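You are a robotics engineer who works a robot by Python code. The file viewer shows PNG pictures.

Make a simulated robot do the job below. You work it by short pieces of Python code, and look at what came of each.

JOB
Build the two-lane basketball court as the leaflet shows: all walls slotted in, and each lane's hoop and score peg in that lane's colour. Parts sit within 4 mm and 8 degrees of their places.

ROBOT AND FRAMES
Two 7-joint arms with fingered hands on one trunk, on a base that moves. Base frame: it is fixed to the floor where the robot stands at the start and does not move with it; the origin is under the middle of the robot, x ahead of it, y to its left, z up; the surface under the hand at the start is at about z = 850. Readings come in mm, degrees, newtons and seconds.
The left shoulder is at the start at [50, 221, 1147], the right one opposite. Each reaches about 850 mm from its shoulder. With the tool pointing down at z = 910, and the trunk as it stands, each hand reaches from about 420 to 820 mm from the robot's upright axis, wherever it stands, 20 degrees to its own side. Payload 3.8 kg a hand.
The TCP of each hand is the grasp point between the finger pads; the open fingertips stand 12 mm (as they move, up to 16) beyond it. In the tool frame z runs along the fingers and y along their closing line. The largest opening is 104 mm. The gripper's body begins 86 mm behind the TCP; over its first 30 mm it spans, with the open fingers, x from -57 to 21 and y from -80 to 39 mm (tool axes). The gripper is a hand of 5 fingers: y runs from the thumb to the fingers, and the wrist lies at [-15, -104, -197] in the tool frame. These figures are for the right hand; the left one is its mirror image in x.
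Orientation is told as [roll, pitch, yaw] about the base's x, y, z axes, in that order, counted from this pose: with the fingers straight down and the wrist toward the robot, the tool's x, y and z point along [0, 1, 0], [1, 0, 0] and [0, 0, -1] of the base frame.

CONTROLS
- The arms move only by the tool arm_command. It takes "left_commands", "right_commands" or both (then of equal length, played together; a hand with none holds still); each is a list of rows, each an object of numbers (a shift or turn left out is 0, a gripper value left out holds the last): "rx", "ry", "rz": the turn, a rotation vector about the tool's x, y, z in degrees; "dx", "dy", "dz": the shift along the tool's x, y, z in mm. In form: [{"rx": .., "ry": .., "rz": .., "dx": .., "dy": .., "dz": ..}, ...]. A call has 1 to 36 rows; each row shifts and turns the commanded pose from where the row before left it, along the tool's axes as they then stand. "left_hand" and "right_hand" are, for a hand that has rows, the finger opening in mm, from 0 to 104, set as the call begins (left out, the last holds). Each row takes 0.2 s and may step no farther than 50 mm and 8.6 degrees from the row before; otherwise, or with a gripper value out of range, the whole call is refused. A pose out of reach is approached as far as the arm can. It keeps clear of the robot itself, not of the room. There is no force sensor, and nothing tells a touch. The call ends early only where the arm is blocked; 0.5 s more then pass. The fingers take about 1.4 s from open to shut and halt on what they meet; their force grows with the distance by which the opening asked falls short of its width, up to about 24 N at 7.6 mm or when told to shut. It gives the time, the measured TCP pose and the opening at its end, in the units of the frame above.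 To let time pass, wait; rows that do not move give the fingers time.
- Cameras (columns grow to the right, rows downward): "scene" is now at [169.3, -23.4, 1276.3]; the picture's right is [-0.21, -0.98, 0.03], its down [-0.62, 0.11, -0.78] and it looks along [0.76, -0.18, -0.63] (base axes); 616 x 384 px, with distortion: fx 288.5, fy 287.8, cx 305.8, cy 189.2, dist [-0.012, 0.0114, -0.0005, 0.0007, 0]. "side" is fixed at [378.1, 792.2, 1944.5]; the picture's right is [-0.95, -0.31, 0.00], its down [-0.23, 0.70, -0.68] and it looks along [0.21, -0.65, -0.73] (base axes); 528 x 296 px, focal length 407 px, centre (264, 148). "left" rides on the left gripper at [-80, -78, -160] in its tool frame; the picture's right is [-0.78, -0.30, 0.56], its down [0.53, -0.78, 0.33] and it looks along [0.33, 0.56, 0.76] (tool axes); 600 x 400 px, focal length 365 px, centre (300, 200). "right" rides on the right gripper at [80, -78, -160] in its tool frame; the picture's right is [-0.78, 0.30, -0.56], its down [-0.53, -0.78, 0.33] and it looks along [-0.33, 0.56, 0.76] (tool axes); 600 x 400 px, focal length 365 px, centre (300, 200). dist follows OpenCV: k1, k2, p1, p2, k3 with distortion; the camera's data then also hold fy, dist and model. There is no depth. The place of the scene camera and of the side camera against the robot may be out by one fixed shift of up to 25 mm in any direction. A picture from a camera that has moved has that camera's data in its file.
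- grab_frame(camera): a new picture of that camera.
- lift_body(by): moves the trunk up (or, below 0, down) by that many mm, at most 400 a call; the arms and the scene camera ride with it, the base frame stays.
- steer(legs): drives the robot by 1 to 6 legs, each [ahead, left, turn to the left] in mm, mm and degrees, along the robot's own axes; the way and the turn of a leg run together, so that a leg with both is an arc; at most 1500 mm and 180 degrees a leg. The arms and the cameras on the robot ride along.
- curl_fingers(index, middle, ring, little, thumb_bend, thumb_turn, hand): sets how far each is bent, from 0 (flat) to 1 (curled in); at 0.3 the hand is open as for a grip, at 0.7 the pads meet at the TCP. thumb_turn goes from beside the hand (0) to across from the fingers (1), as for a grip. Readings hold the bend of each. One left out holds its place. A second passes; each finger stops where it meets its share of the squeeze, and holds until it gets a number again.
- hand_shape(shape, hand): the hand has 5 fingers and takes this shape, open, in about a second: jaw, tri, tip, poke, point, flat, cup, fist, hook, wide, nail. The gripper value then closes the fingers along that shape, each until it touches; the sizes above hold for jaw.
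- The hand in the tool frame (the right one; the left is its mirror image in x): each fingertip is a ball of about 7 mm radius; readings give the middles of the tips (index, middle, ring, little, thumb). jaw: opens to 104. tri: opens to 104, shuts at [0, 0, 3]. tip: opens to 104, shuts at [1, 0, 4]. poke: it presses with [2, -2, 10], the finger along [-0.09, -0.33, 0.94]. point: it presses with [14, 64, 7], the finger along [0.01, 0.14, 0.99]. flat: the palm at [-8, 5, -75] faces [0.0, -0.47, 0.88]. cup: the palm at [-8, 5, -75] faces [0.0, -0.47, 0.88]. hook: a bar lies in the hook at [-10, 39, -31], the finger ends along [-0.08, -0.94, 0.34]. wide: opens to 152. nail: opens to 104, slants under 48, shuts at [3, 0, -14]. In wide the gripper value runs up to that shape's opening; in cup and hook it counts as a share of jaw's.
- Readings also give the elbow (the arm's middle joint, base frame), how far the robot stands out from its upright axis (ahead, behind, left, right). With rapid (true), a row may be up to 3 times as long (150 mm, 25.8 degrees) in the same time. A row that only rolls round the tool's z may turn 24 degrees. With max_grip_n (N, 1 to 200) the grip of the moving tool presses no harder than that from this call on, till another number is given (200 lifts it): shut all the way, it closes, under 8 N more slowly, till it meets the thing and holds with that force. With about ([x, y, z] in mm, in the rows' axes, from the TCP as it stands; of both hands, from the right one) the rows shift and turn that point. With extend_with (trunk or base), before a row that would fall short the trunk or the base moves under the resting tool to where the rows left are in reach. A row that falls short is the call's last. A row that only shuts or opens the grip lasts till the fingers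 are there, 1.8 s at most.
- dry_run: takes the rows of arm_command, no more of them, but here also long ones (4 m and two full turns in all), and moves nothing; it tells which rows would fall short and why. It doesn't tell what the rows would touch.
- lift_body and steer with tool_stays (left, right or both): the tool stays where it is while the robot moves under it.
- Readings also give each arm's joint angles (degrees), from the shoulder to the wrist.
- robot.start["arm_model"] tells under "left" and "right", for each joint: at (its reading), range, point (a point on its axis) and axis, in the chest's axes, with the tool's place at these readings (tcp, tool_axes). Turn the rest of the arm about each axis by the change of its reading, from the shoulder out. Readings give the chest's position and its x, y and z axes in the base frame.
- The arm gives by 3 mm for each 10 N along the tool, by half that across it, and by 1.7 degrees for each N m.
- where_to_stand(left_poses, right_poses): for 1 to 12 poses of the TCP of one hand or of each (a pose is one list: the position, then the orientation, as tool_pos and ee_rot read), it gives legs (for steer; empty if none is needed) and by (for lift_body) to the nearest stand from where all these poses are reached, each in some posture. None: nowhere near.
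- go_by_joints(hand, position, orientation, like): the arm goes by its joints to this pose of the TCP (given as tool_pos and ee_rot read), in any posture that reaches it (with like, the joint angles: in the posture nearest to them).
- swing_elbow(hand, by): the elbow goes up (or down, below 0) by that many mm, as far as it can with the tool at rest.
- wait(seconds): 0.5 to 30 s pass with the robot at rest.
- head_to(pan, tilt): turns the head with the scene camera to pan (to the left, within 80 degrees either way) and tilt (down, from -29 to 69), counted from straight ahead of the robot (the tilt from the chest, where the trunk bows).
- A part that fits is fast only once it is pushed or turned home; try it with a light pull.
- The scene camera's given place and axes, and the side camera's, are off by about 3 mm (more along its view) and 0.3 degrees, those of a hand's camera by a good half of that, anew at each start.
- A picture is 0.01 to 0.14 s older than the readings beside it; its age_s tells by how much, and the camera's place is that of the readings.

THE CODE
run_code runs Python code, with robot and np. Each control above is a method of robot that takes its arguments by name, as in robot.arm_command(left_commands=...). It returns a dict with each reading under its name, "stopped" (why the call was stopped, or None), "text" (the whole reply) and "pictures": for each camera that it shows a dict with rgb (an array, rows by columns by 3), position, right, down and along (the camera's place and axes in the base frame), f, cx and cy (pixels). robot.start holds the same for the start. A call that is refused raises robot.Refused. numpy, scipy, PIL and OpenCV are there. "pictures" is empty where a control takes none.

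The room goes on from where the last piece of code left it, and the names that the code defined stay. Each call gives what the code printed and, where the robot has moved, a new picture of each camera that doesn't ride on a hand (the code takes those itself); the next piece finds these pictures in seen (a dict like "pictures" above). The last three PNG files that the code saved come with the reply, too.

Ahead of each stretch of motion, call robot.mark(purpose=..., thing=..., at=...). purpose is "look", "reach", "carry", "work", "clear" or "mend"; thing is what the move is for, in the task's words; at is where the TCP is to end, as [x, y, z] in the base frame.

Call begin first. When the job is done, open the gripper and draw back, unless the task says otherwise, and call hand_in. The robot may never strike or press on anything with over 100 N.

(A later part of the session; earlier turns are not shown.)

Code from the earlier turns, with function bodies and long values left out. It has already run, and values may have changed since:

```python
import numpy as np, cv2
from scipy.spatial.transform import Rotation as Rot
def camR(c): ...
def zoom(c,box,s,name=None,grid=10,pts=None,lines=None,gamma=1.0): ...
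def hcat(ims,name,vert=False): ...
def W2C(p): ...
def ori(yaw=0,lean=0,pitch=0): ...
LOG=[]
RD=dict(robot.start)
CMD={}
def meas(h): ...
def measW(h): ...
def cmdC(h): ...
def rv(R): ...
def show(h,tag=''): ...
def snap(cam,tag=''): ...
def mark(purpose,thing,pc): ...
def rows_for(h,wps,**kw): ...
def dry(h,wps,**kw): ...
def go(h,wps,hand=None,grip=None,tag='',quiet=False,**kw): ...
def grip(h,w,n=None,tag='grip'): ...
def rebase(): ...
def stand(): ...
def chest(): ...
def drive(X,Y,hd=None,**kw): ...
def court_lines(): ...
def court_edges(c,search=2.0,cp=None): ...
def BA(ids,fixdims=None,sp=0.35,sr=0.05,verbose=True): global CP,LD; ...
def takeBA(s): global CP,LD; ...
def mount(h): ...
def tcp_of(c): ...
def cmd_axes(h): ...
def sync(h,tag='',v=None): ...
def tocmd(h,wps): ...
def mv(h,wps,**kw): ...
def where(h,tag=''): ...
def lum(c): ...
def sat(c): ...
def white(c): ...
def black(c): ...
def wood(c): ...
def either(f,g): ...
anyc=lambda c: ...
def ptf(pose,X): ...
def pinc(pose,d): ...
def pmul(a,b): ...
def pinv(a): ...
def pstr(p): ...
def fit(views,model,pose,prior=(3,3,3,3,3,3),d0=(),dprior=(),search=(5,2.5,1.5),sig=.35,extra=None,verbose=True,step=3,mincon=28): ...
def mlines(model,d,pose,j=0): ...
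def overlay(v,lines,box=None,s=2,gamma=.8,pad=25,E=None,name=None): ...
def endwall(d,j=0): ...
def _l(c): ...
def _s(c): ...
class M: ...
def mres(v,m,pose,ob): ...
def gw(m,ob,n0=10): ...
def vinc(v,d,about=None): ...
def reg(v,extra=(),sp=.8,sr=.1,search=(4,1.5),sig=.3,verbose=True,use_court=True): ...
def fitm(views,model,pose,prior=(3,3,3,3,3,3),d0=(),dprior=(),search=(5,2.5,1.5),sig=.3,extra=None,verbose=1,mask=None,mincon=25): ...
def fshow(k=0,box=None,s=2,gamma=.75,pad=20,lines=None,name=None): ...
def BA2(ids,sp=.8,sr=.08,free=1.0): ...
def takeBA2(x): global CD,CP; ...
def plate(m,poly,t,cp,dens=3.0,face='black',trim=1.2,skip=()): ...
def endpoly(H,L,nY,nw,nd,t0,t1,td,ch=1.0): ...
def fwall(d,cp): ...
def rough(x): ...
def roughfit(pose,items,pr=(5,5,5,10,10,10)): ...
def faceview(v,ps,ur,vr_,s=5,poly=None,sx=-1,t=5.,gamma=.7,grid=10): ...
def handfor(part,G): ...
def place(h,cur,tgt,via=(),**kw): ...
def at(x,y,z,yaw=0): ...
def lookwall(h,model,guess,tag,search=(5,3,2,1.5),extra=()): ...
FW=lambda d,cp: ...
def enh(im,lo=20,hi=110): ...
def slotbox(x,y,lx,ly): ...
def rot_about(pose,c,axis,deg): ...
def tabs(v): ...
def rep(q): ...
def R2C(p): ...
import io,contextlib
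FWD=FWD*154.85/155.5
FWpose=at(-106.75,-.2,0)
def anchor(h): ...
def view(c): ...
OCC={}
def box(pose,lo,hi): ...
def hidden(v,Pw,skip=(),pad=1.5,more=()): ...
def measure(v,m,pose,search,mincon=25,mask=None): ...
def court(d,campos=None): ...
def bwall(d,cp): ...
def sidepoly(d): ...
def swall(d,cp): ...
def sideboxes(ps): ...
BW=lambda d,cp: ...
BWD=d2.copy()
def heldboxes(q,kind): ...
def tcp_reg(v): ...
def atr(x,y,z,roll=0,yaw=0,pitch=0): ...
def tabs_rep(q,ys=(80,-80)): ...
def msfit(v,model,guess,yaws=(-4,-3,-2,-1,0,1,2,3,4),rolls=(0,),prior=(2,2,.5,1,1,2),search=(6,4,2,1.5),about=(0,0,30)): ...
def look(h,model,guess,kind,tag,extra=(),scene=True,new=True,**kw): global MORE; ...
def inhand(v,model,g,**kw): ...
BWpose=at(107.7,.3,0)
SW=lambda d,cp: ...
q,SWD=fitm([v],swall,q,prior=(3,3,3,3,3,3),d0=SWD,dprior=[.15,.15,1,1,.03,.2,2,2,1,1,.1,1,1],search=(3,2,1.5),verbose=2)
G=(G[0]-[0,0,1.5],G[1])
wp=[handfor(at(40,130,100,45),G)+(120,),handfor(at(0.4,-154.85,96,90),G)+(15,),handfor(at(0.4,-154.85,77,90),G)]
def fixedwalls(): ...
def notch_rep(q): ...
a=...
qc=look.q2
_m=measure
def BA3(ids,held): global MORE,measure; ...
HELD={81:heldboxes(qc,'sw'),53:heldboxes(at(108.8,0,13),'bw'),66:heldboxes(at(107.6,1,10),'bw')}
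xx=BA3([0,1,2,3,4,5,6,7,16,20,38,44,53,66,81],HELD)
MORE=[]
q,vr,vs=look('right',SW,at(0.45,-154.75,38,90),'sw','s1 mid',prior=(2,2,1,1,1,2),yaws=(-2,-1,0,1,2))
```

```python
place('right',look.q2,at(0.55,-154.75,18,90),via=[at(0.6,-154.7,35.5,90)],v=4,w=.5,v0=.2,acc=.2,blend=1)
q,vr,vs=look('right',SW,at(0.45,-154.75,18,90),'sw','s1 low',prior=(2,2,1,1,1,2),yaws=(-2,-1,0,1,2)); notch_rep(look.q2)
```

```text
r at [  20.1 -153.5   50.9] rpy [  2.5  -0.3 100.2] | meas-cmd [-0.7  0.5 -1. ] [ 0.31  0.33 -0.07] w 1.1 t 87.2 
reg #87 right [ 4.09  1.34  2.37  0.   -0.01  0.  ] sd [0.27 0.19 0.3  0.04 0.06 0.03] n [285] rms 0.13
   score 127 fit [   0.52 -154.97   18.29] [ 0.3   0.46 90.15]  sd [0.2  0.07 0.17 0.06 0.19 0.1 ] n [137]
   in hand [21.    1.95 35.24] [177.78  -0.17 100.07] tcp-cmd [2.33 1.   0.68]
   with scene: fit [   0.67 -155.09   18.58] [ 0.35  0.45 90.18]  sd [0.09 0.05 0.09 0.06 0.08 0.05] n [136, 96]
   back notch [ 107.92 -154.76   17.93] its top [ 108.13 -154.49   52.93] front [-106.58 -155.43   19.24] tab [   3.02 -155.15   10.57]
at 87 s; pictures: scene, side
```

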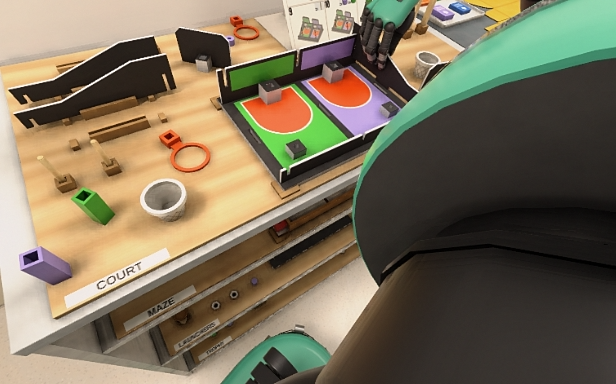

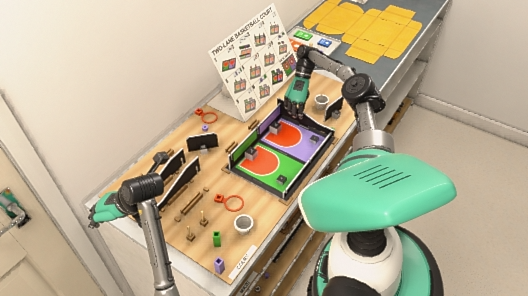

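```python
place('right',look.q2,at(0.5,-154.8,-1.2,90),via=[at(0.5,-154.8,16.5,90)],v=3,w=.5,v0=.3,acc=.3,blend=1)
q,vr,vs=look('right',SW,at(0.45,-154.8,0.5,90),'sw','s1 home',prior=(2,2,3,1,1,2),yaws=(0,),search=(12,8,4,2,1.5)); notch_rep(look.q2)
fshow(0,box=(0,0,600,400),s=1.4,gamma=.6,name='z1.png')
```

```text
r at [  20.7 -154.6   33.1] rpy [  1.7  -0.1 100.2] | meas-cmd [ 0.4 -0.6  0.9] [-0.2  -0.15  0.1 ] w 1.4 t 89.4 
reg #89 right [ 3.78  0.19  1.48 -0.05 -0.02  0.02] sd [0.26 0.19 0.29 0.04 0.06 0.03] n [273] rms 0.14
   score 82 fit [   0.04 -156.02    0.09] [-0.53  1.08 89.6 ]  sd [0.22 0.37 0.79 0.3  0.45 0.26] n [91]
   in hand [21.44  1.29 34.45] [177.72  -0.9  100.65] tcp-cmd [2.05 0.63 1.64]
   with scene: fit [   0.05 -155.34   -0.48] [-0.14  0.74 89.95]  sd [0.17 0.37 0.22 0.39 0.29 0.22] n [91, 49]
   back notch [ 107.3  -155.44   -0.22] its top [ 107.21 -154.99   34.77] front [-107.2  -155.24   -0.74] tab [   2.47 -155.45   -8.48]
at 89 s; pictures: scene, side, z1.png
```

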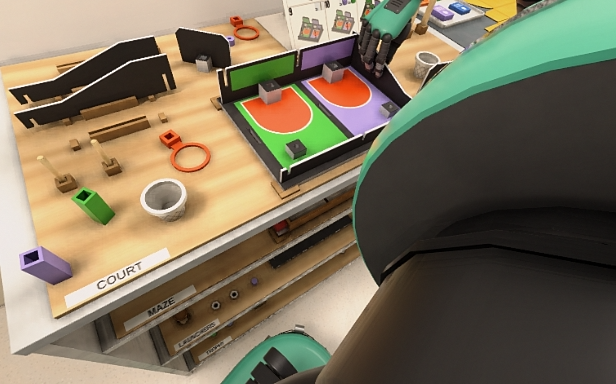

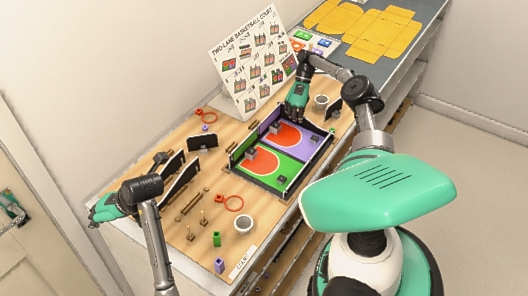

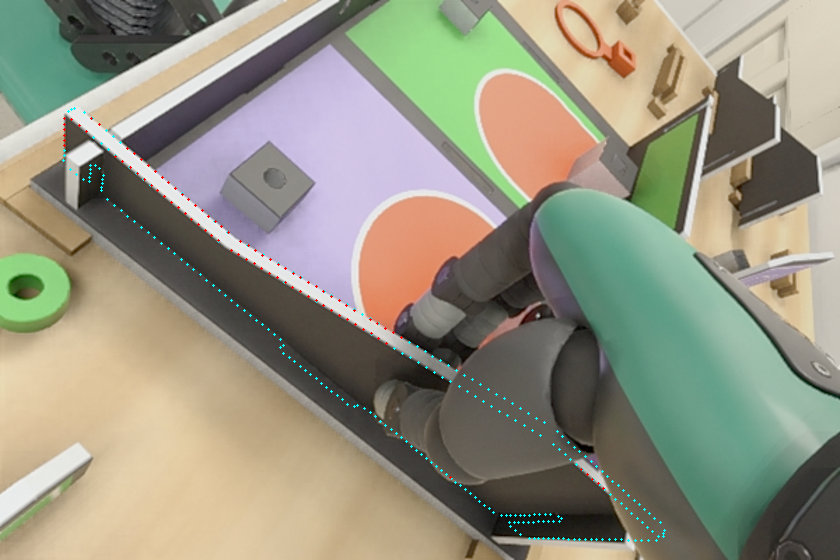

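```python
mark('clear','side wall',(20,-154,110))
grip('right',30,tag='open')
OCC['s1']=(len(LOG),sideboxes(at(.45,-154.85,0,90)))
p,R=cmdC('right')
mark('reach','side wall',(190,324,32))
go('right',[(p+[0,0,85],ori(96),25),((130,230,125),ori(20),70),((190,324,105),ori(8),12),((190,324,88),ori(8))],v=42,w=8)
v=snap('right','s2 hover'); t=tcp_of(v); print(t[0])
def swtop(d,cp):
    m=M(); P_=sidepoly(SWD); plate(m,P_,5.0,cp,skip=range(13)); m.seg((-1.7,SWD[3],SWD[1]),(1.7,SWD[3],SWD[1]),3,(0,-1,0),'white','nwhite',1.5); return m.done()
q=fitm([v],swtop,at(190.5,346.5,-2),prior=(3,3,.3,.1,.1,.5),search=(8,4,2))
print('wall - tcp',q[0]-t[0])
```

```text
open r at [  19.5 -155.5   32.6] rpy [  1.7  -0.1 100.2] | meas-cmd [-0.9 -1.5  0.4] [-0.2  -0.15  0.1 ] w 28.3 t 90.9 
   tips [[6.1, 22.0, 4.4], [-11.6, 22.4, 3.6], [-27.3, 22.5, 0.7], [-43.9, 23.7, -12.4], [0.2, -23.1, 3.0]] [0.58, 0.59, 0.59, 0.58, 0.59, 1.0]
 r at [189.5 324.   88.4] rpy [0.  0.3 8. ] | meas-cmd [-0.5 -0.   0.4] [-0.04  0.3  -0.04] w 28.6 t 95.0 
[188.65 324.43  87.7 ]
fit [191.08 347.57  -1.48] [-0.05  0.08  0.01]  sd [0.08 0.1  0.21 0.1  0.11 0.05] n [161]
wall - tcp [  2.43  23.15 -89.17]
at 95 s; pictures: scene, side
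```

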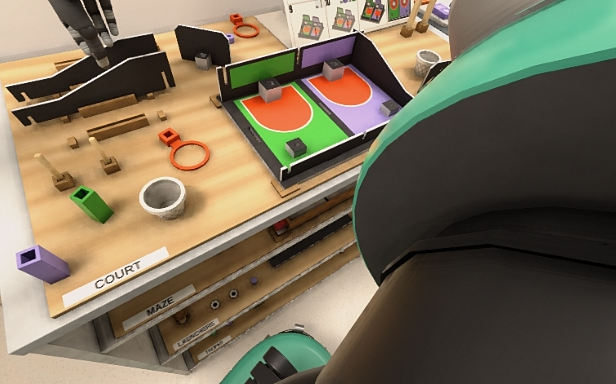

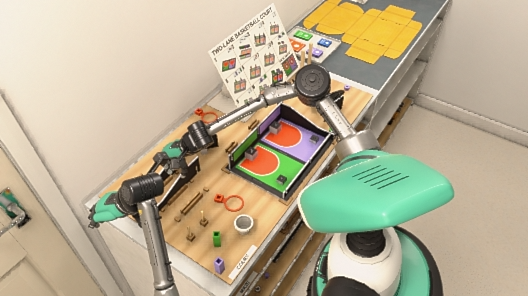

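```python
go('right',[((193,324.8,31.5),ori(8))],v=22)
grip('right',0,8)
mark('carry','side wall',(22,0,32))
G=(np.array([21.2,1.7,34.6]),Rot.from_euler('xyz',[178.2,0,99.4],degrees=True).as_matrix())
OFF=np.array([2.0,.6,.6])
p,R=cmdC('right')
wp=[(p+[0,0,75],R,25),(p+[-30,-25,100],R,40),handfor(at(*(np.array([0.4,0,98])-OFF),90),G)+(15,),handfor(at(*(np.array([0.4,0,76])-OFF),90),G)]
go('right',wp,v=34,w=6.5,v0=.25,v1=.12,acc=.2); print(RD['right_joint angles'])
q,vr,vs=look('right',SW,at(.4,0,76,90),'sw','s2 over',prior=(3,3,1.5,1,1,2),search=(10,6,4,2,1.5)); notch_rep(look.q2)
fshow(0,box=(0,0,600,400),s=1.4,gamma=.6,name='z1.png')
```

```text
r at [192.6 324.2  30.3] rpy [0.  0.3 8.1] | meas-cmd [-0.4 -0.6 -1.2] [-0.04  0.3   0.06] w 28.6 t 96.4 
grip r at [192.7 324.1  30.5] rpy [0.  0.3 8.1] | meas-cmd [-0.3 -0.7 -1. ] [-0.04  0.3   0.06] w 1.4 t 97.9 
   tips [[6.7, 7.4, 4.2], [-12.0, 5.7, 3.2], [-28.3, 3.4, 0.8], [-43.6, 3.7, -12.2], [0.3, -9.7, 3.3]] [0.7, 0.7, 0.71, 0.71, 0.69, 1.0]
 r at [ 20.3   1.5 107.1] rpy [ 1.9 -0.2 99.5] | meas-cmd [-0.4  0.3 -2.2] [-0.11  0.11  0.06] w 1.5 t 103.0 
[-25.3, 86.2, 41.2, 83.7, 123.5, -99.2, -86.6]
reg #92 right [ 3.66  0.84  1.66 -0.15  0.19  0.06] sd [0.4  0.23 0.21 0.05 0.08 0.02] n [343] rms 0.17
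   score 165 fit [-0.56  1.39 77.97] [ 1.23  0.95 89.13]  sd [0.15 0.07 0.16 0.07 0.16 0.08] n [189]
   in hand [21.98  3.04 32.4 ] [179.14  -0.67 100.42] tcp-cmd [2.12 0.98 0.22]
   with scene: fit [-0.72  1.43 77.89] [ 1.07  0.93 89.04]  sd [0.06 0.03 0.06 0.06 0.05 0.02] n [188, 182]
   back notch [106.5   -0.4   75.89] its top [107.16   0.16 110.88] front [-107.93    3.26   79.89] tab [ 1.53  1.26 69.85]
at 103 s; pictures: scene, side, z1.png
```

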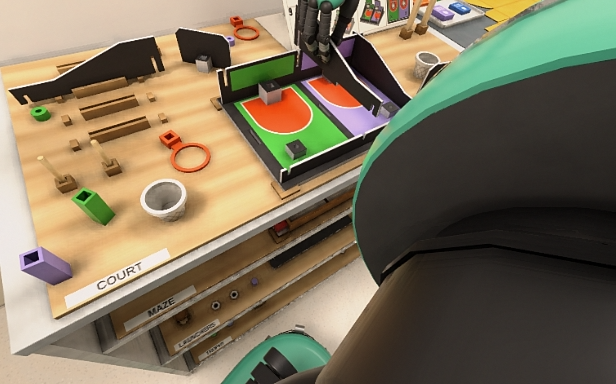

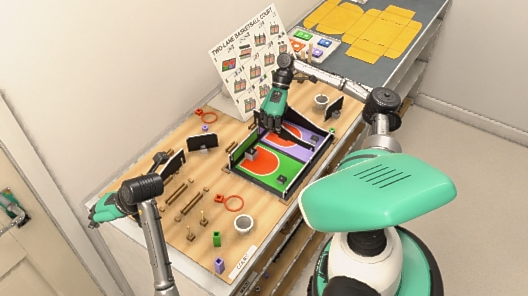

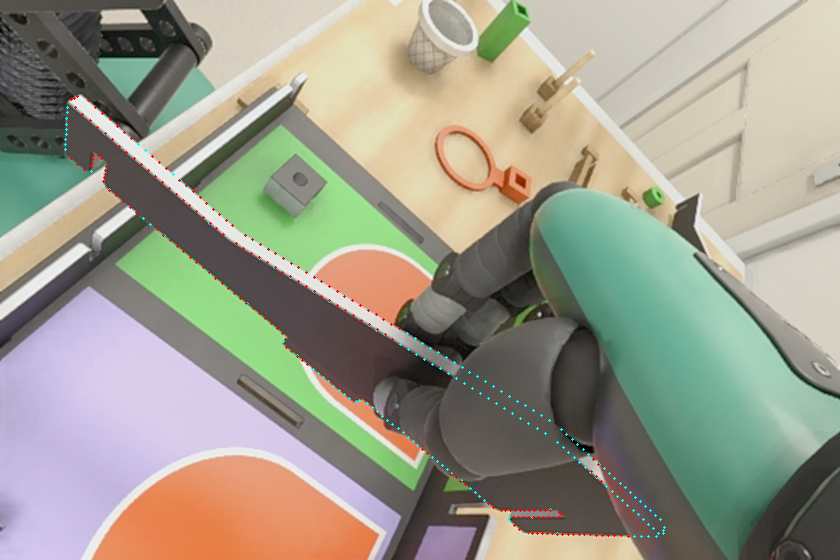

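```python
def sidestep(y,z,via,tag,v=4,**kw):
    global q,vr,vs
    place('right',look.q2,at(0.5,y,z,90),via=[at(0.55,y,via,90)],v=v,w=.6,v0=.25,acc=.25,blend=1.5)
    q,vr,vs=look('right',SW,at(0.45,y,max(z,0),90),'sw',tag,prior=(2,2,2,1,1,2),yaws=(-1.5,0,1.5),search=(10,6,4,2,1.5)); notch_rep(look.q2)
    return abs(look.q2[0][2]-max(z,0))<1.8
mark('work','side wall',(22,0,32))
ok=sidestep(0.1,66,73.5,'s2 a')
if ok: ok=sidestep(0.1,38,62,'s2 b',v=7)
print(ok)
```

```text
r at [22.2 -1.1 97.4] rpy [  0.7  -1.1 100.4] | meas-cmd [ 1.  -0.8 -0.4] [ 0.06  0.15 -0.02] w 0.8 t 104.8 
reg #94 right [ 3.5   0.13  1.6  -0.16  0.13  0.05] sd [0.34 0.21 0.19 0.05 0.07 0.02] n [337] rms 0.17
   score 171 fit [ 1.53 -0.89 66.46] [-0.48  0.2  90.34]  sd [0.11 0.06 0.14 0.07 0.13 0.07] n [195]
   in hand [21.19  2.5  32.73] [178.58  -0.96 100.15] tcp-cmd [2.05 0.37 1.03]
   with scene: fit [ 1.31 -0.84 66.33] [-0.71  0.18 90.21]  sd [0.07 0.03 0.06 0.06 0.05 0.02] n [197, 165]
   back notch [108.55  -0.45  67.67] its top [108.12  -0.34 102.67] front [-105.93   -1.24   65.  ] tab [ 3.81 -0.86 58.37]
 r at [20.6 -1.1 69.3] rpy [  1.   -1.5 100.5] | meas-cmd [-0.3 -1.6  0.1] [ 0.22 -0.19  0.3 ] w 0.2 t 106.7 
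reg #96 right [ 2.28 -0.13  2.63  0.03  0.05 -0.  ] sd [0.26 0.15 0.16 0.04 0.06 0.02] n [283] rms 0.15
   score 142 fit [ 0.29 -0.26 37.87] [ 1.02 -0.54 91.96]  sd [0.1  0.07 0.17 0.07 0.14 0.07] n [161]
   in hand [22.05  2.2  32.65] [179.8   -0.58  98.49] tcp-cmd [2.21 0.49 0.82]
   with scene: fit [ 0.21 -0.29 37.91] [ 0.98 -0.54 91.94]  sd [0.07 0.04 0.08 0.06 0.06 0.03] n [161, 134]
   back notch [107.38   3.35  36.08] its top [107.99   3.04  71.07] front [-106.96   -3.93   39.74] tab [ 2.47 -0.14 29.87]
True
at 107 s; pictures: scene, side
```

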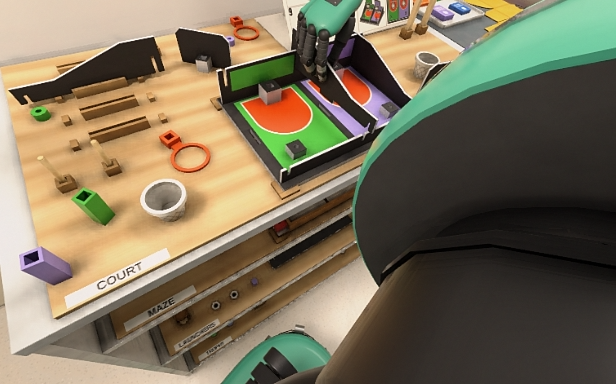

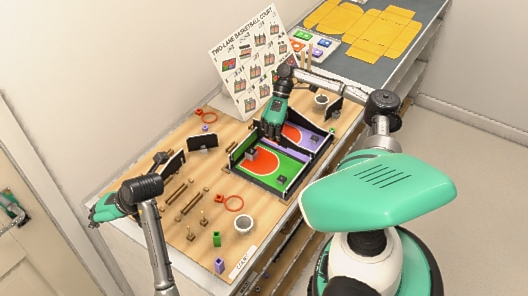

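```python
place('right',look.q2,at(0.45,0.1,37,90),v=1.5,w=.7)
q,vr,vs=look('right',SW,at(0.45,0.1,37,90),'sw','s2 c',prior=(2,2,2,1,1,2),yaws=(-1.5,0,1.5),search=(10,6,4,2,1.5)); notch_rep(look.q2)
```

```text
r at [21.2 -0.2 68.6] rpy [ 0.2 -0.5 98.5] | meas-cmd [ 0.6 -0.7 -0.1] [-0.12 -0.16  0.23] w 0.2 t 108.2 
reg #98 right [ 3.9   0.14  1.26 -0.    0.22 -0.05] sd [0.29 0.15 0.16 0.04 0.06 0.02] n [315] rms 0.18
   score 152 fit [ 0.38  0.86 36.63] [ 0.18  0.21 90.  ]  sd [0.11 0.06 0.14 0.06 0.13 0.07] n [172]
   in hand [22.07  2.24 32.74] [179.75  -0.59  98.51] tcp-cmd [2.19 1.22 0.54]
   with scene: fit [ 0.33  0.83 36.7 ] [ 0.11  0.19 89.96]  sd [0.06 0.04 0.07 0.06 0.06 0.03] n [172, 150]
   back notch [107.58   0.76  36.49] its top [107.65   0.88  71.49] front [-106.92    0.91   36.9 ] tab [ 2.72  0.81 28.69]
at 108 s; pictures: scene, side
```

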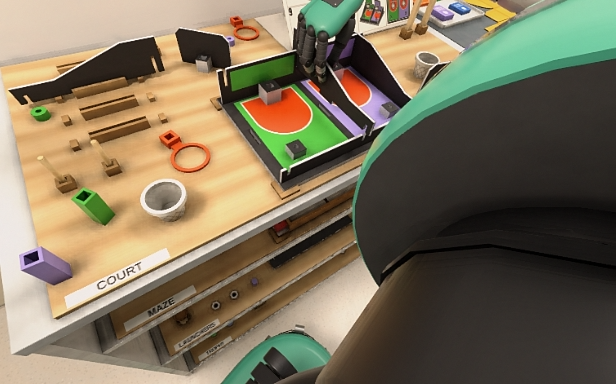

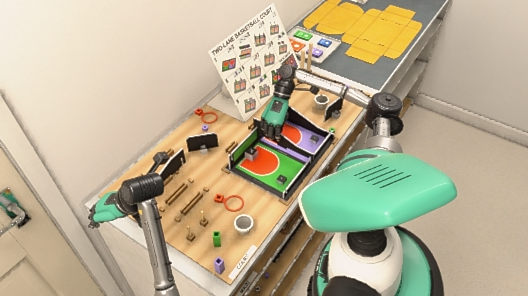

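```python
ok=sidestep(0.2,17.5,35.5,'s2 d')
f=ptf(look.q2,(0,107.25,15)); print(ok,f)
if ok and abs(f[1])<1.0:
    ok=sidestep(0.1,-1.2,16,'s2 home',v=3); print(ok)
fshow(0,box=(0,0,600,400),s=1.4,gamma=.6,name='z1.png')
```

```text
r at [20.6 -0.8 48.6] rpy [ 0.2 -0.5 98.5] | meas-cmd [-0.1 -0.5 -0.9] [-0.31 -0.05  0.19] w 0.4 t 110.8 
reg #100 right [ 2.9  -0.05  1.75 -0.11  0.1  -0.01] sd [0.25 0.16 0.15 0.04 0.06 0.02] n [217] rms 0.12
   score 123 fit [ 0.23  0.14 16.37] [-1.57  0.57 90.06]  sd [0.23 0.1  0.26 0.07 0.18 0.11] n [136]
   in hand [21.68  2.07 33.35] [178.04  -0.91  98.41] tcp-cmd [1.51 1.35 0.06]
   with scene: fit [ 0.48 -0.16 17.05] [-1.63  0.51 90.04]  sd [0.08 0.06 0.1  0.07 0.08 0.05] n [137, 144]
   back notch [107.69  -0.06  20.11] its top [106.69   0.25  55.09] front [-106.73   -0.26   13.99] tab [ 3.11 -0.23  9.12]
True [-107.15   -0.12   28.98]
 r at [21.  -0.2 31.6] rpy [ 1.7 -1.3 98.6] | meas-cmd [-0.7  0.1  0.9] [-0.24 -0.09  0.36] w 0.5 t 113.3 
reg #102 right [ 3.19  2.18  2.42 -0.13  0.03 -0.12] sd [0.19 0.15 0.2  0.05 0.05 0.03] n [219] rms 0.14
   score -31 fit [  7.33 -10.36  11.53] [ 0.08  7.45 90.04]  sd [0.48 0.58 1.37 0.24 0.48 0.22] n [125]
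   in hand [17.05 -8.95 20.93] [178.04  -8.38  98.71] tcp-cmd [1.97 0.97 1.41]
   with scene: fit [  7.24 -10.03  10.74] [-0.15  7.72 89.9 ]  sd [0.23 0.11 0.24 0.14 0.16 0.08] n [125, 14]
   back notch [114.49 -10.18  11.02] its top [114.4   -5.48  45.71] front [-100.01   -9.88   10.46] tab [  9.66 -11.11   2.82]
False
at 113 s; pictures: scene, side, z1.png
```

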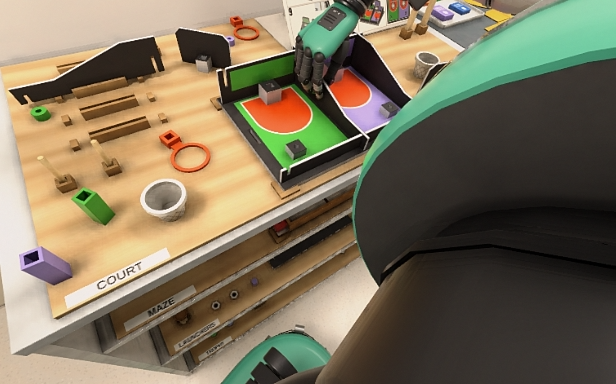

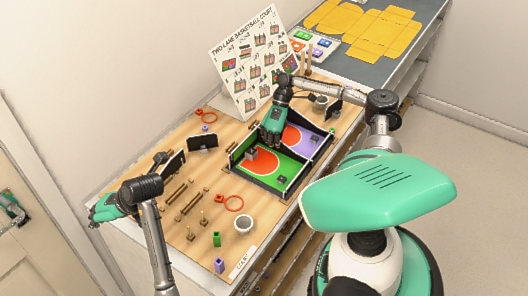

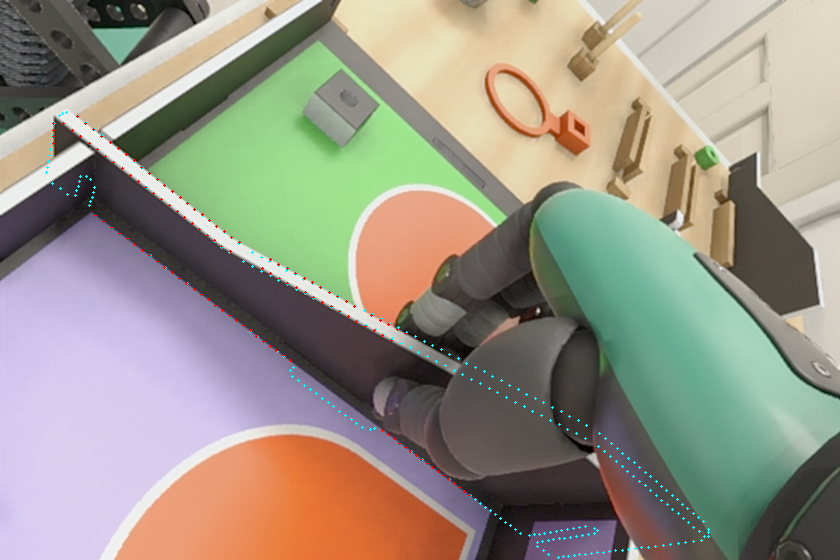

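```python
q=fitm([vr,vs],swtop,at(.45,0,0,90),prior=(1,.5,3,.3,2,.3),search=(5,3,1.5),verbose=1); notch_rep(q)
assert abs(q[0][2])<1.2
mark('clear','side wall',(20,0,110))
grip('right',30,tag='open')
OCC['s2']=(len(LOG),sideboxes(at(.45,0,0,90)))
p,R=cmdC('right')
mark('reach','side wall',(258,324,32))
go('right',[(p+[0,0,85],ori(95),25),((190,250,125),ori(22),70),((258,324,105),ori(8),12),((258,324,88),ori(8))],v=42,w=8)
v=snap('right','s3 hover'); t=tcp_of(v); print(t[0])
q=fitm([v],swtop,at(257,346.5,-2),prior=(3,3,.3,.1,.1,.5),search=(8,4,2))
print('wall - tcp',q[0]-t[0])
```

```text
fit [ 0.86 -0.28  0.09] [-0.23  0.38 90.02]  sd [0.1  0.31 0.13 0.37 0.1  0.1 ] n [86, 80]
   back notch [108.11  -0.24   0.52] its top [107.97  -0.    35.51] front [-106.39   -0.32   -0.33] tab [ 3.29 -0.33 -7.9 ]
open r at [21.3 -0.3 31.2] rpy [ 1.9 -1.3 98.5] | meas-cmd [-0.3  0.   0.5] [-0.27  0.11  0.27] w 27.3 t 114.8 
   tips [[6.2, 22.1, 4.7], [-10.9, 21.2, 3.6], [-26.6, 22.6, -0.1], [-40.9, 24.9, -11.7], [-0.4, -23.5, 2.8]] [0.58, 0.59, 0.59, 0.58, 0.59, 1.0]
 r at [256.4 322.6  88.6] rpy [ 0.1 -0.1  7.9] | meas-cmd [-1.6 -1.4  0.6] [ 0.11 -0.09 -0.14] w 27.6 t 119.0 
[256.13 323.71  88.92]
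fit [256.81 347.62  -1.89] [-0.06  0.04 -0.03]  sd [0.07 0.1  0.2  0.11 0.1  0.05] n [150]
wall - tcp [  0.68  23.9  -90.8 ]
at 119 s; pictures: scene, side
```

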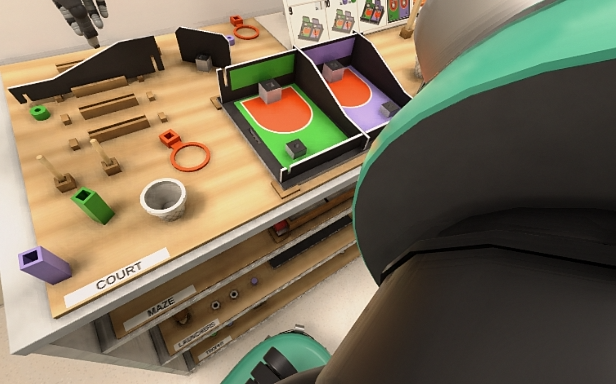

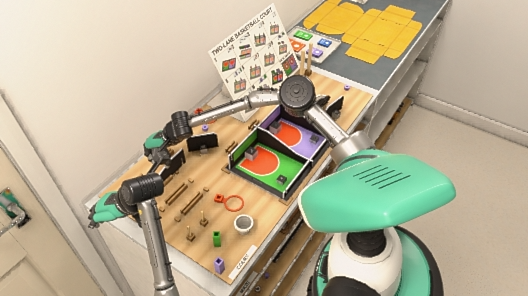

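```python
go('right',[((259,325.3,31.5),ori(8))],v=22)
grip('right',0,8)
mark('carry','side wall',(22,155,32))
G=(np.array([21.8,2.4,33.4]),Rot.from_euler('xyz',[178.8,-.5,99.6],degrees=True).as_matrix())
OFF=np.array([2.0,.7,.6]); Y3=154.95
p,R=cmdC('right')
wp=[(p+[0,0,75],R,25),(p+[-30,-15,100],R,40),handfor(at(*(np.array([0.4,Y3,98])-OFF),90),G)+(15,),handfor(at(*(np.array([0.4,Y3,76])-OFF),90),G)]
go('right',wp,v=34,w=6.5,v0=.25,v1=.12,acc=.2); print(RD['right_joint angles'])
q,vr,vs=look('right',SW,at(.4,Y3,76,90),'sw','s3 over',prior=(3,3,1.5,1,1,2),search=(10,6,4,2,1.5)); notch_rep(look.q2)
fshow(0,box=(0,0,600,400),s=1.4,gamma=.6,name='z1.png')
```

```text
r at [258.  324.9  31.2] rpy [0.1 0.  7.9] | meas-cmd [-1.  -0.4 -0.3] [ 0.1   0.01 -0.14] w 27.6 t 120.7 
grip r at [258.5 325.   31.2] rpy [ 0.1 -0.1  7.9] | meas-cmd [-0.5 -0.3 -0.3] [ 0.11 -0.09 -0.14] w 2.1 t 122.4 
   tips [[5.2, 6.7, 5.2], [-11.2, 4.9, 3.2], [-28.1, 1.8, 0.9], [-42.7, 3.0, -12.3], [0.0, -9.5, 2.0]] [0.69, 0.71, 0.71, 0.71, 0.67, 1.0]
 r at [ 20.4 156.5 107.5] rpy [ 1.3 -0.6 99.5] | meas-cmd [-0.6  1.3 -0.8] [-0.12  0.18 -0.13] w 1.3 t 127.3 
[-46.4, 95.3, 57.0, 102.0, 129.1, -78.9, -70.2]
reg #105 right [ 2.14 -0.18  1.32 -0.04  0.06 -0.03] sd [0.46 0.54 0.22 0.11 0.09 0.04] n [156] rms 0.18
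   score 174 fit [ -0.73 153.65  77.39] [ 1.93  0.23 90.85]  sd [0.14 0.07 0.16 0.07 0.15 0.08] n [196]
   in hand [22.62  0.65 32.54] [-179.53   -0.64   98.67] tcp-cmd [1.52 1.3  1.01]
   with scene: fit [ -0.7  153.63  77.4 ] [ 1.95  0.26 90.86]  sd [0.06 0.03 0.06 0.06 0.05 0.02] n [197, 134]
   back notch [106.48 155.23  73.75] its top [107.67 155.4  108.73] front [-107.87  152.04   81.05] tab [  1.43 153.63  69.32]
at 127 s; pictures: scene, side, z1.png
```

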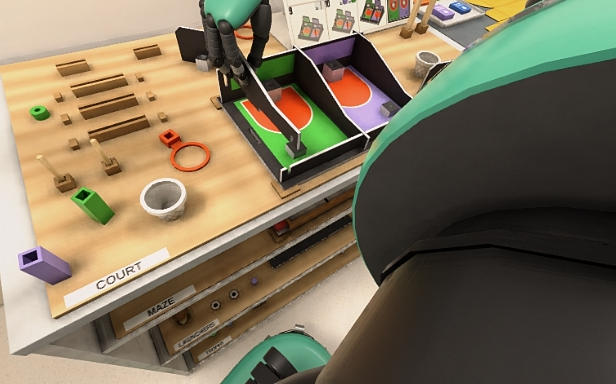

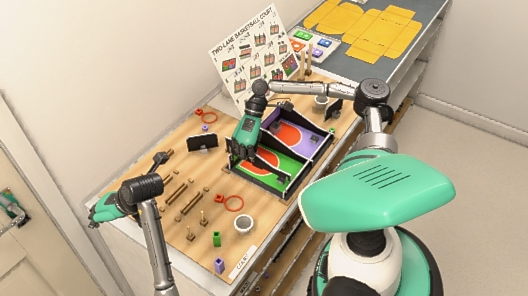

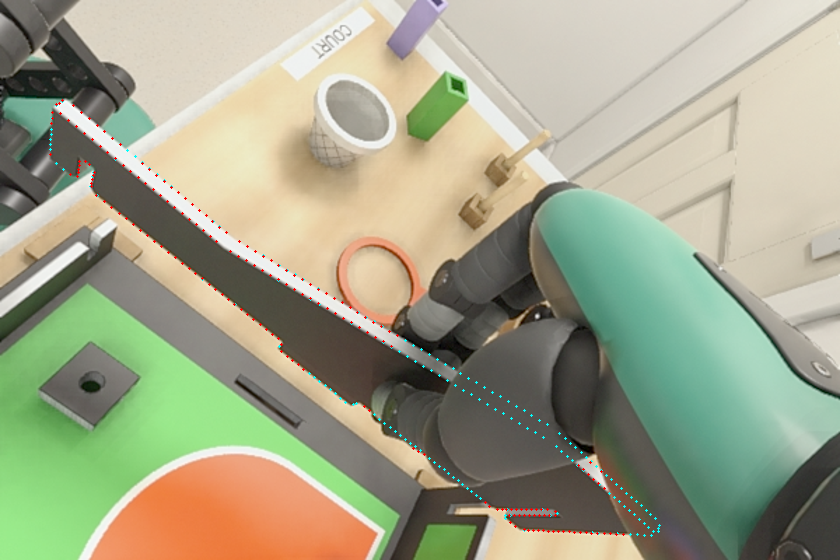

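```python
mark('work','side wall',(22,155,32))
ok=sidestep(Y3,66,74.5,'s3 a')
if ok: ok=sidestep(Y3,38,62,'s3 b',v=7)
print(ok)
```

```text
r at [ 19.9 156.1  97. ] rpy [-0.9 -0.7 99. ] | meas-cmd [-1.3  0.  -0.7] [ 0.06 -0.02  0.2 ] w 1.6 t 129.6 
reg #107 right [ 3.57  0.09  1.67 -0.03  0.02 -0.01] sd [0.35 0.47 0.2  0.1  0.07 0.04] n [153] rms 0.16
   score 162 fit [ -0.39 153.84  65.94] [ 1.24 -0.86 91.41]  sd [0.16 0.09 0.21 0.08 0.17 0.09] n [183]
   in hand [23.28  0.41 31.71] [-178.06    0.1    97.55] tcp-cmd [1.14 0.54 0.3 ]
   with scene: fit [ -0.34 153.81  66.01] [ 1.29 -0.87 91.43]  sd [0.07 0.04 0.08 0.08 0.06 0.03] n [183, 138]
   back notch [106.85 156.53  63.6 ] its top [107.65 156.02  98.59] front [-107.53  151.1    68.42] tab [  1.88 153.99  57.96]
 r at [ 21.4 157.   69.4] rpy [-2.2  0.5 97.2] | meas-cmd [ 0.1 -0.1 -0.7] [-0.1  -0.18 -0.16] w 0.9 t 132.0 
reg #109 right [ 0.41 -0.6   2.64 -0.01 -0.01 -0.03] sd [1.4  0.59 1.54 0.1  0.1  0.06] n [64] rms 0.07
   score 146 fit [  0.   155.74  38.04] [-3.37 -1.35 89.36]  sd [0.1  0.05 0.14 0.06 0.13 0.07] n [171]
   in hand [21.29  0.94 32.91] [178.77   1.58  97.88] tcp-cmd [-1.31  0.46  1.6 ]
   with scene: fit [ -0.29 155.89  37.49] [-3.63 -1.25 89.2 ]  sd [0.07 0.05 0.1  0.07 0.08 0.03] n [168, 148]
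   back notch [106.74 154.24  44.27] its top [104.51 153.51  79.19] front [-107.31  157.53   30.7 ] tab [  2.62 156.02  29.66]
True
at 132 s; pictures: scene, side
```

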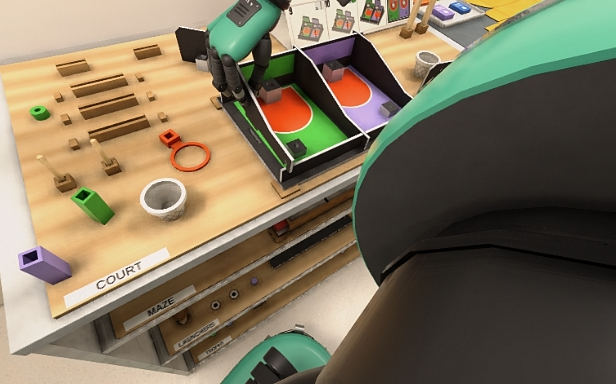

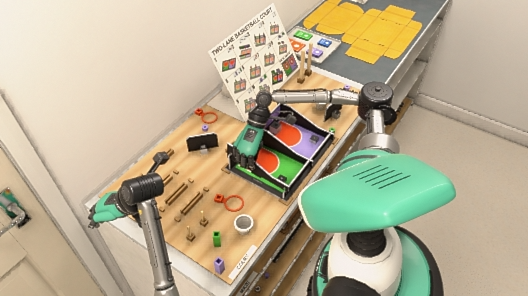

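```python
def landmarks(v):
    a=fwall(FWD,v['position']-FWpose[0]); a.skip=['fw']; a.fixed=True
    return [(a,FWpose)]
MORE=heldboxes(q,'sw')
v1=reg(view(109),extra=landmarks(view(109)),sp=2,search=(8,4,1.5)); MORE=[]
q1=msfit(v1,SW,pmul(tcp_reg(v1),pmul(pinv(tcp_reg(vr)),q)),yaws=(0,)); notch_rep(q1); print(tcp_reg(v1)[0]-cmdC('right')[0])
a=fshow(0,box=(0,0,600,400),s=1.5,gamma=.6,lines=court_lines()+[[(105.2,y,69.8) for y in(168,100)],[(110.2,y,69.8) for y in(168,100)]])
q2=fitm([vs],SW,q1,search=(6,4,2,1.5),prior=(3,1,3,3,1,1)); notch_rep(q2)
hcat([a,fshow(0,box=(205,60,305,200),s=4.3,gamma=.6)],'z1.png')
```

```text
reg #109 right [ 3.77 -0.29  1.68 -0.01  0.06 -0.03] sd [0.31 0.4  0.18 0.1  0.07 0.04] n [92, 8] rms 0.19
   score 144 fit [  3.11 156.05  37.  ] [-3.31 -1.34 89.35]  sd [0.11 0.05 0.14 0.06 0.13 0.07] n [168]
   back notch [110.18 154.7   43.19] its top [108.14 153.9   78.13] front [-103.95  157.4    30.8 ] tab [  5.98 156.2   29.15]
[1.86 0.77 0.56]
fit [  7.02 155.6   37.81] [-6.42 -0.74 90.64]  sd [1.87 0.93 1.97 0.24 0.55 0.26] n [153]
   back notch [113.6  156.63  49.8 ] its top [109.69 156.14  84.58] front [-99.55 154.57  25.82] tab [ 10.3  155.74  30.13]
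at 132 s; pictures: z1.png
```

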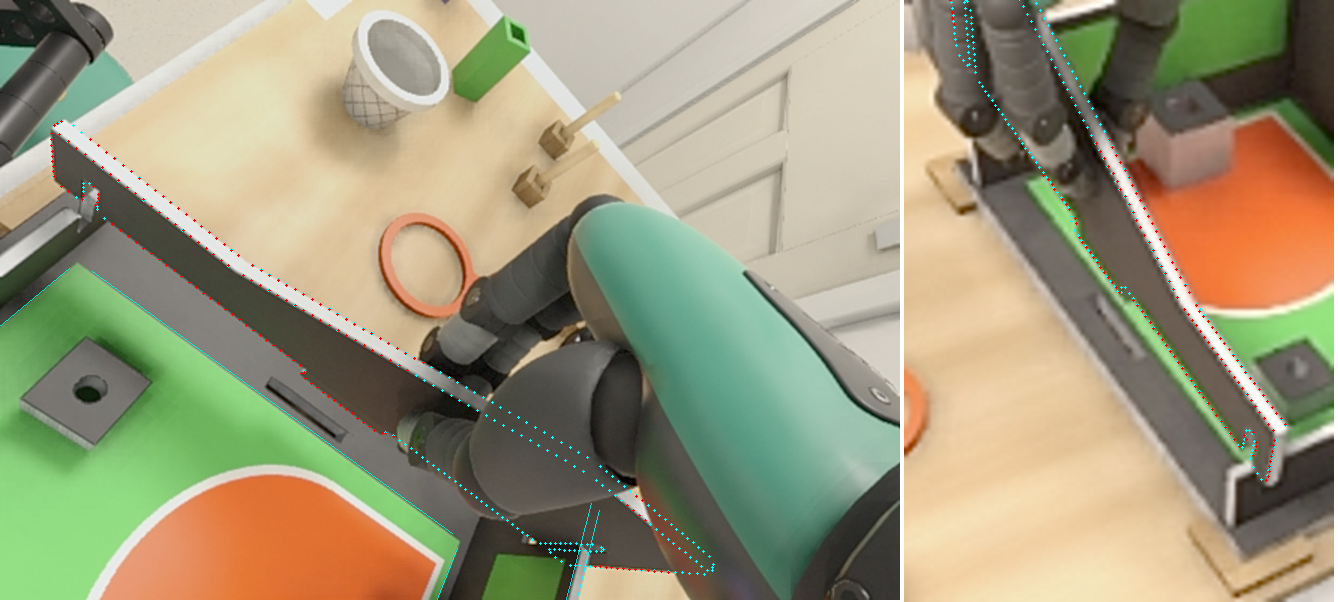

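```python
_reg=reg
def reg(v,extra=(),sp=.8,sr=.1,search=(4,1.5),**kw):
    if v['cam'] in('left','right'):
        x0_=REGOFF.get(v['cam'],np.zeros(6)); o=_reg(vinc(v,x0_),extra=extra,sp=sp,sr=sr,search=(7,4,1.5),**kw); o['dx']=o['dx']+x0_; return o
    return _reg(v,extra=extra,sp=sp,sr=sr,search=search,**kw)
REGOFF={'right':np.array([3.2,0.2,1.7,0,0,0])}
place('right',q1,at(0.45,Y3,40.5,90),v=1.5,w=.8)
q,vr,vs=look('right',SW,at(0.45,Y3,40.5,90),'sw','s3 c',prior=(2,2,2,1,1,2),yaws=(-1.5,0,1.5),rolls=(-1.5,0,1.5),search=(8,4,2,1.5)); notch_rep(look.q2)
```

```text
r at [ 20.8 157.1  71.9] rpy [ 1.3  1.2 98.1] | meas-cmd [ 0.2  0.  -0.6] [ 0.06 -0.13  0.01] w 0.9 t 133.8 
reg #111 right [ 0.02 -0.32  0.91  0.01  0.1  -0.01] sd [0.38 0.4  0.17 0.09 0.08 0.04] n [97] rms 0.12
   score 141 fit [  0.08 155.69  41.47] [ 1.21 -0.79 89.42]  sd [0.09 0.06 0.14 0.06 0.13 0.06] n [166]
   in hand [21.76  1.6  32.44] [179.94   2.2   98.58] tcp-cmd [2.07 0.89 0.9 ]
   with scene: fit [ -0.06 155.75  41.23] [ 1.04 -0.72 89.32]  sd [0.07 0.04 0.08 0.06 0.07 0.03] n [165, 152]
   back notch [107.16 154.51  39.27] its top [107.8  154.06  74.26] front [-107.29  156.99   43.18] tab [  2.19 155.82  33.18]
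at 134 s; pictures: scene, side
```

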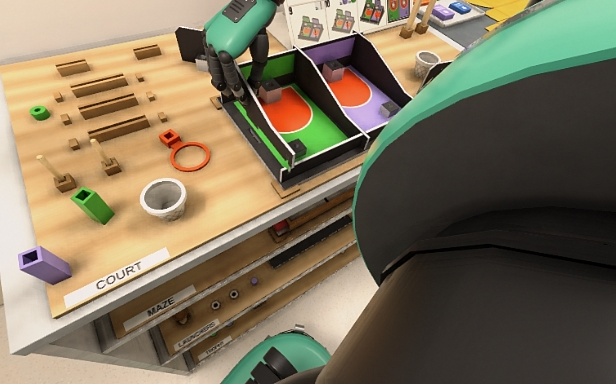

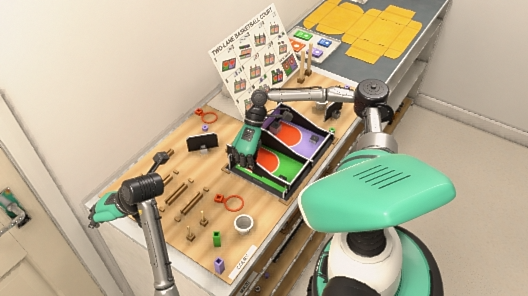

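```python
def sidestep(y,z,via,tag,v=4,roll=0,x=.5):
    global q,vr,vs
    place('right',look.q2,atr(x,y,z,roll,90),via=[atr(x,y,via,roll,90)],v=v,w=.6,v0=.25,acc=.25,blend=1.5)
    q,vr,vs=look('right',SW,at(0.45,y,max(z,0),90),'sw',tag,prior=(2,2,2,1,1,2),yaws=(-1.5,0,1.5),rolls=(-1.5,0,1.5),search=(8,4,2,1.5)); notch_rep(look.q2)
    return abs(look.q2[0][2]-max(z,0))<1.8
ok=sidestep(Y3,32,38.5,'s3 d',v=2.5,roll=.5); print(ok)
```

```text
r at [ 20.2 157.2  64.1] rpy [ 0.8  1.6 98.6] | meas-cmd [-0.6  0.3  0.7] [ 0.46 -0.14 -0.14] w 0.0 t 135.7 
reg #113 right [ 0.48 -0.57  0.38 -0.    0.12 -0.06] sd [0.36 0.4  0.17 0.1  0.08 0.04] n [89] rms 0.13
   score 146 fit [  0.45 155.4   31.96] [-0.51  0.18 89.72]  sd [0.12 0.05 0.15 0.06 0.14 0.07] n [169]
   in hand [21.47  1.24 33.47] [178.71   1.59  98.79] tcp-cmd [1.56 1.51 1.65]
   with scene: fit [  0.42 155.38  31.97] [-0.55  0.21 89.7 ]  sd [0.07 0.04 0.08 0.06 0.07 0.03] n [168, 150]
   back notch [107.66 154.82  33.01] its top [107.33 154.95  68.  ] front [-106.82  155.94   30.94] tab [  2.9  155.34  24.  ]
True
at 136 s; pictures: scene, side
```

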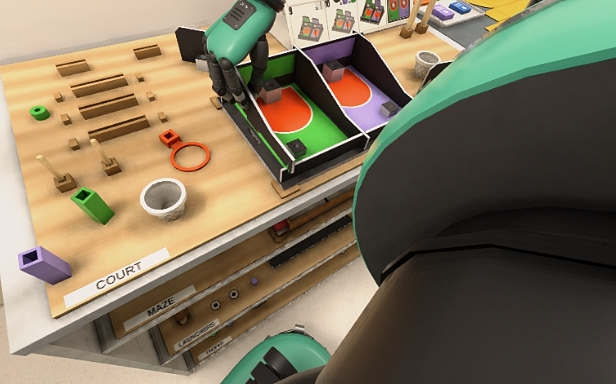

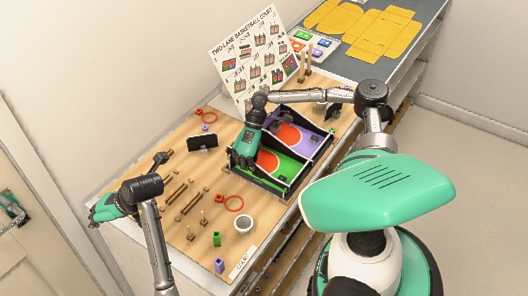

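```python
ok=sidestep(Y3,17.5,30.5,'s3 e',v=3.5,roll=0); f=ptf(look.q2,(0,107.25,15)); print(ok,f)
if ok and abs(f[1]-154.75)<1.0:
    place('right',look.q2,at(0.5,154.85,-1.4,90),via=[at(0.5,154.85,16,90)],v=3,w=.6,blend=1.5)
    MORE=heldboxes(at(.45,154.85,0,90),'sw'); vr=reg(snap('right','s3 home'),sp=1.2); vs=reg(snap('scene','s3 home'),sp=2.5,sr=.15,search=(8,4,1.5)); MORE=[]
    q=fitm([vr,vs],swtop,at(.45,154.85,0,90),prior=(1,.5,3,.5,2,.3),search=(8,5,3,1.5)); notch_rep(q); print(tcp_reg(vr)[0]-cmdC('right')[0])
fshow(0,box=(0,0,600,400),s=1.2,gamma=.6,name='z1.png')
```

```text
r at [ 21.5 156.1  48.4] rpy [ 1.6  1.6 99. ] | meas-cmd [ 0.4 -0.3 -0.3] [ 0.13  0.1  -0.07] w 0.0 t 137.5 
reg #115 right [1.08 0.17 0.78 0.   0.   0.01] sd [0.25 0.37 0.15 0.09 0.06 0.04] n [81] rms 0.06
   score 124 fit [ -0.62 154.44  17.39] [ 1.28  0.17 90.45]  sd [0.13 0.07 0.16 0.09 0.15 0.07] n [145]
   in hand [22.36  1.22 33.03] [179.81   1.69  98.47] tcp-cmd [1.35 1.34 1.  ]
   with scene: fit [ -0.42 154.37  17.63] [ 1.44  0.16 90.54]  sd [0.08 0.06 0.1  0.08 0.08 0.04] n [145, 114]
   back notch [106.79 155.37  14.93] its top [107.67 155.48  49.92] front [-107.64  153.37   20.33] tab [  1.77 154.37   9.57]
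True [-107.26  153.42   35.32]
at 138 s; pictures: scene, side, z1.png
```

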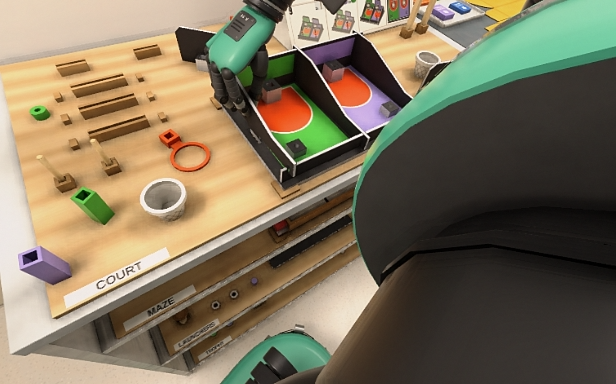

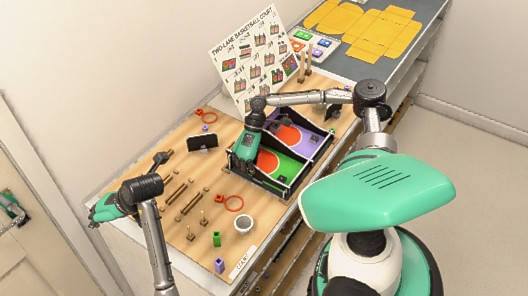

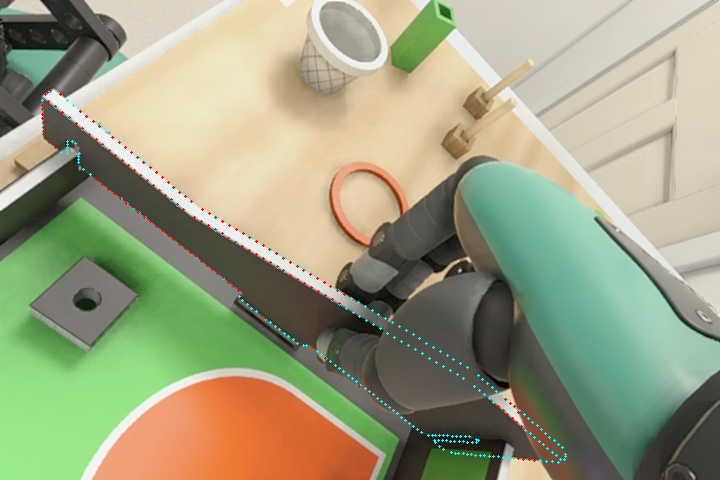

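```python
ok=sidestep(154.95,10,16.5,'s3 f',v=2,roll=.7,x=.1); print(ok)
```

```text
r at [ 21.2 157.3  41.2] rpy [ 0.6  1.6 98.5] | meas-cmd [-0.1  0.6 -0.2] [ 0.11 -0.14 -0.  ] w 0.0 t 139.3 
reg #117 right [ 0.69 -0.38  0.86 -0.01  0.1  -0.02] sd [0.3  0.36 0.16 0.1  0.08 0.04] n [80] rms 0.07
   score 113 fit [  0.88 154.97  10.29] [ 0.41  0.42 90.16]  sd [0.22 0.09 0.22 0.1  0.21 0.12] n [132]
   in hand [22.26  1.24 32.88] [179.96   1.29  98.25] tcp-cmd [2.06 1.25 1.51]
   with scene: fit [  0.99 154.93  10.41] [ 0.52  0.4  90.21]  sd [0.08 0.07 0.1  0.09 0.09 0.05] n [132, 96]
   back notch [108.23 155.32   9.44] its top [108.55 155.56  44.44] front [-106.26  154.54   11.37] tab [  3.31 154.89   2.38]
True
at 139 s; pictures: scene, side
```

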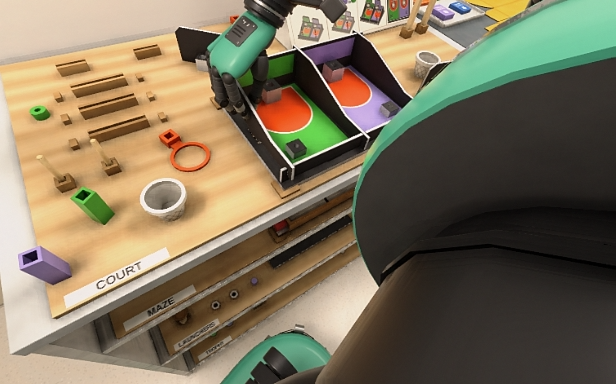

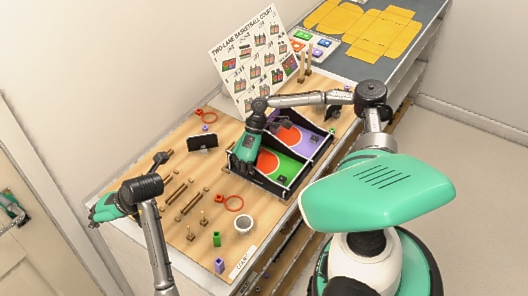

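```python
place('right',look.q2,atr(0.5,154.85,-1.6,.2,90),via=[atr(0.5,154.85,9,.2,90)],v=3,w=.6,blend=1)
MORE=heldboxes(at(.45,154.85,0,90),'sw'); vr=reg(snap('right','s3 home'),sp=1.2); vs=reg(snap('scene','s3 home'),sp=2.5,sr=.15,search=(8,4,1.5)); MORE=[]
q=fitm([vr,vs],swtop,at(.45,154.85,0,90),prior=(1,.5,3,.5,2,.3),search=(8,5,3,1.5)); notch_rep(q); print(tcp_reg(vr)[0]-cmdC('right')[0])
fshow(0,box=(0,0,600,400),s=1.2,gamma=.6,name='z1.png')
```

```text
r at [ 20.3 156.9  31. ] rpy [ 0.2  1.2 98.4] | meas-cmd [-0.4  0.6  1.5] [ 0.17 -0.17  0.12] w 0.0 t 141.0 
reg #119 right [-0.28  0.84 -1.11  0.01  0.09  0.07] sd [0.26 0.35 0.15 0.1  0.07 0.05] n [81] rms 0.10
reg #120 scene [-2.55 -2.42 -0.63  0.03  0.02 -0.06] sd [1.83 1.19 1.64 0.11 0.13 0.15] n [103] rms 0.08
fit [  0.18 154.63  -0.06] [-0.07  0.06 90.04]  sd [0.09 0.24 0.15 0.27 0.11 0.09] n [93, 93]
   back notch [107.43 154.7    0.07] its top [107.39 154.74  35.07] front [-107.07  154.55   -0.19] tab [  2.59 154.62  -8.06]
[1.47 1.25 2.83]
at 141 s; pictures: scene, side, z1.png
```

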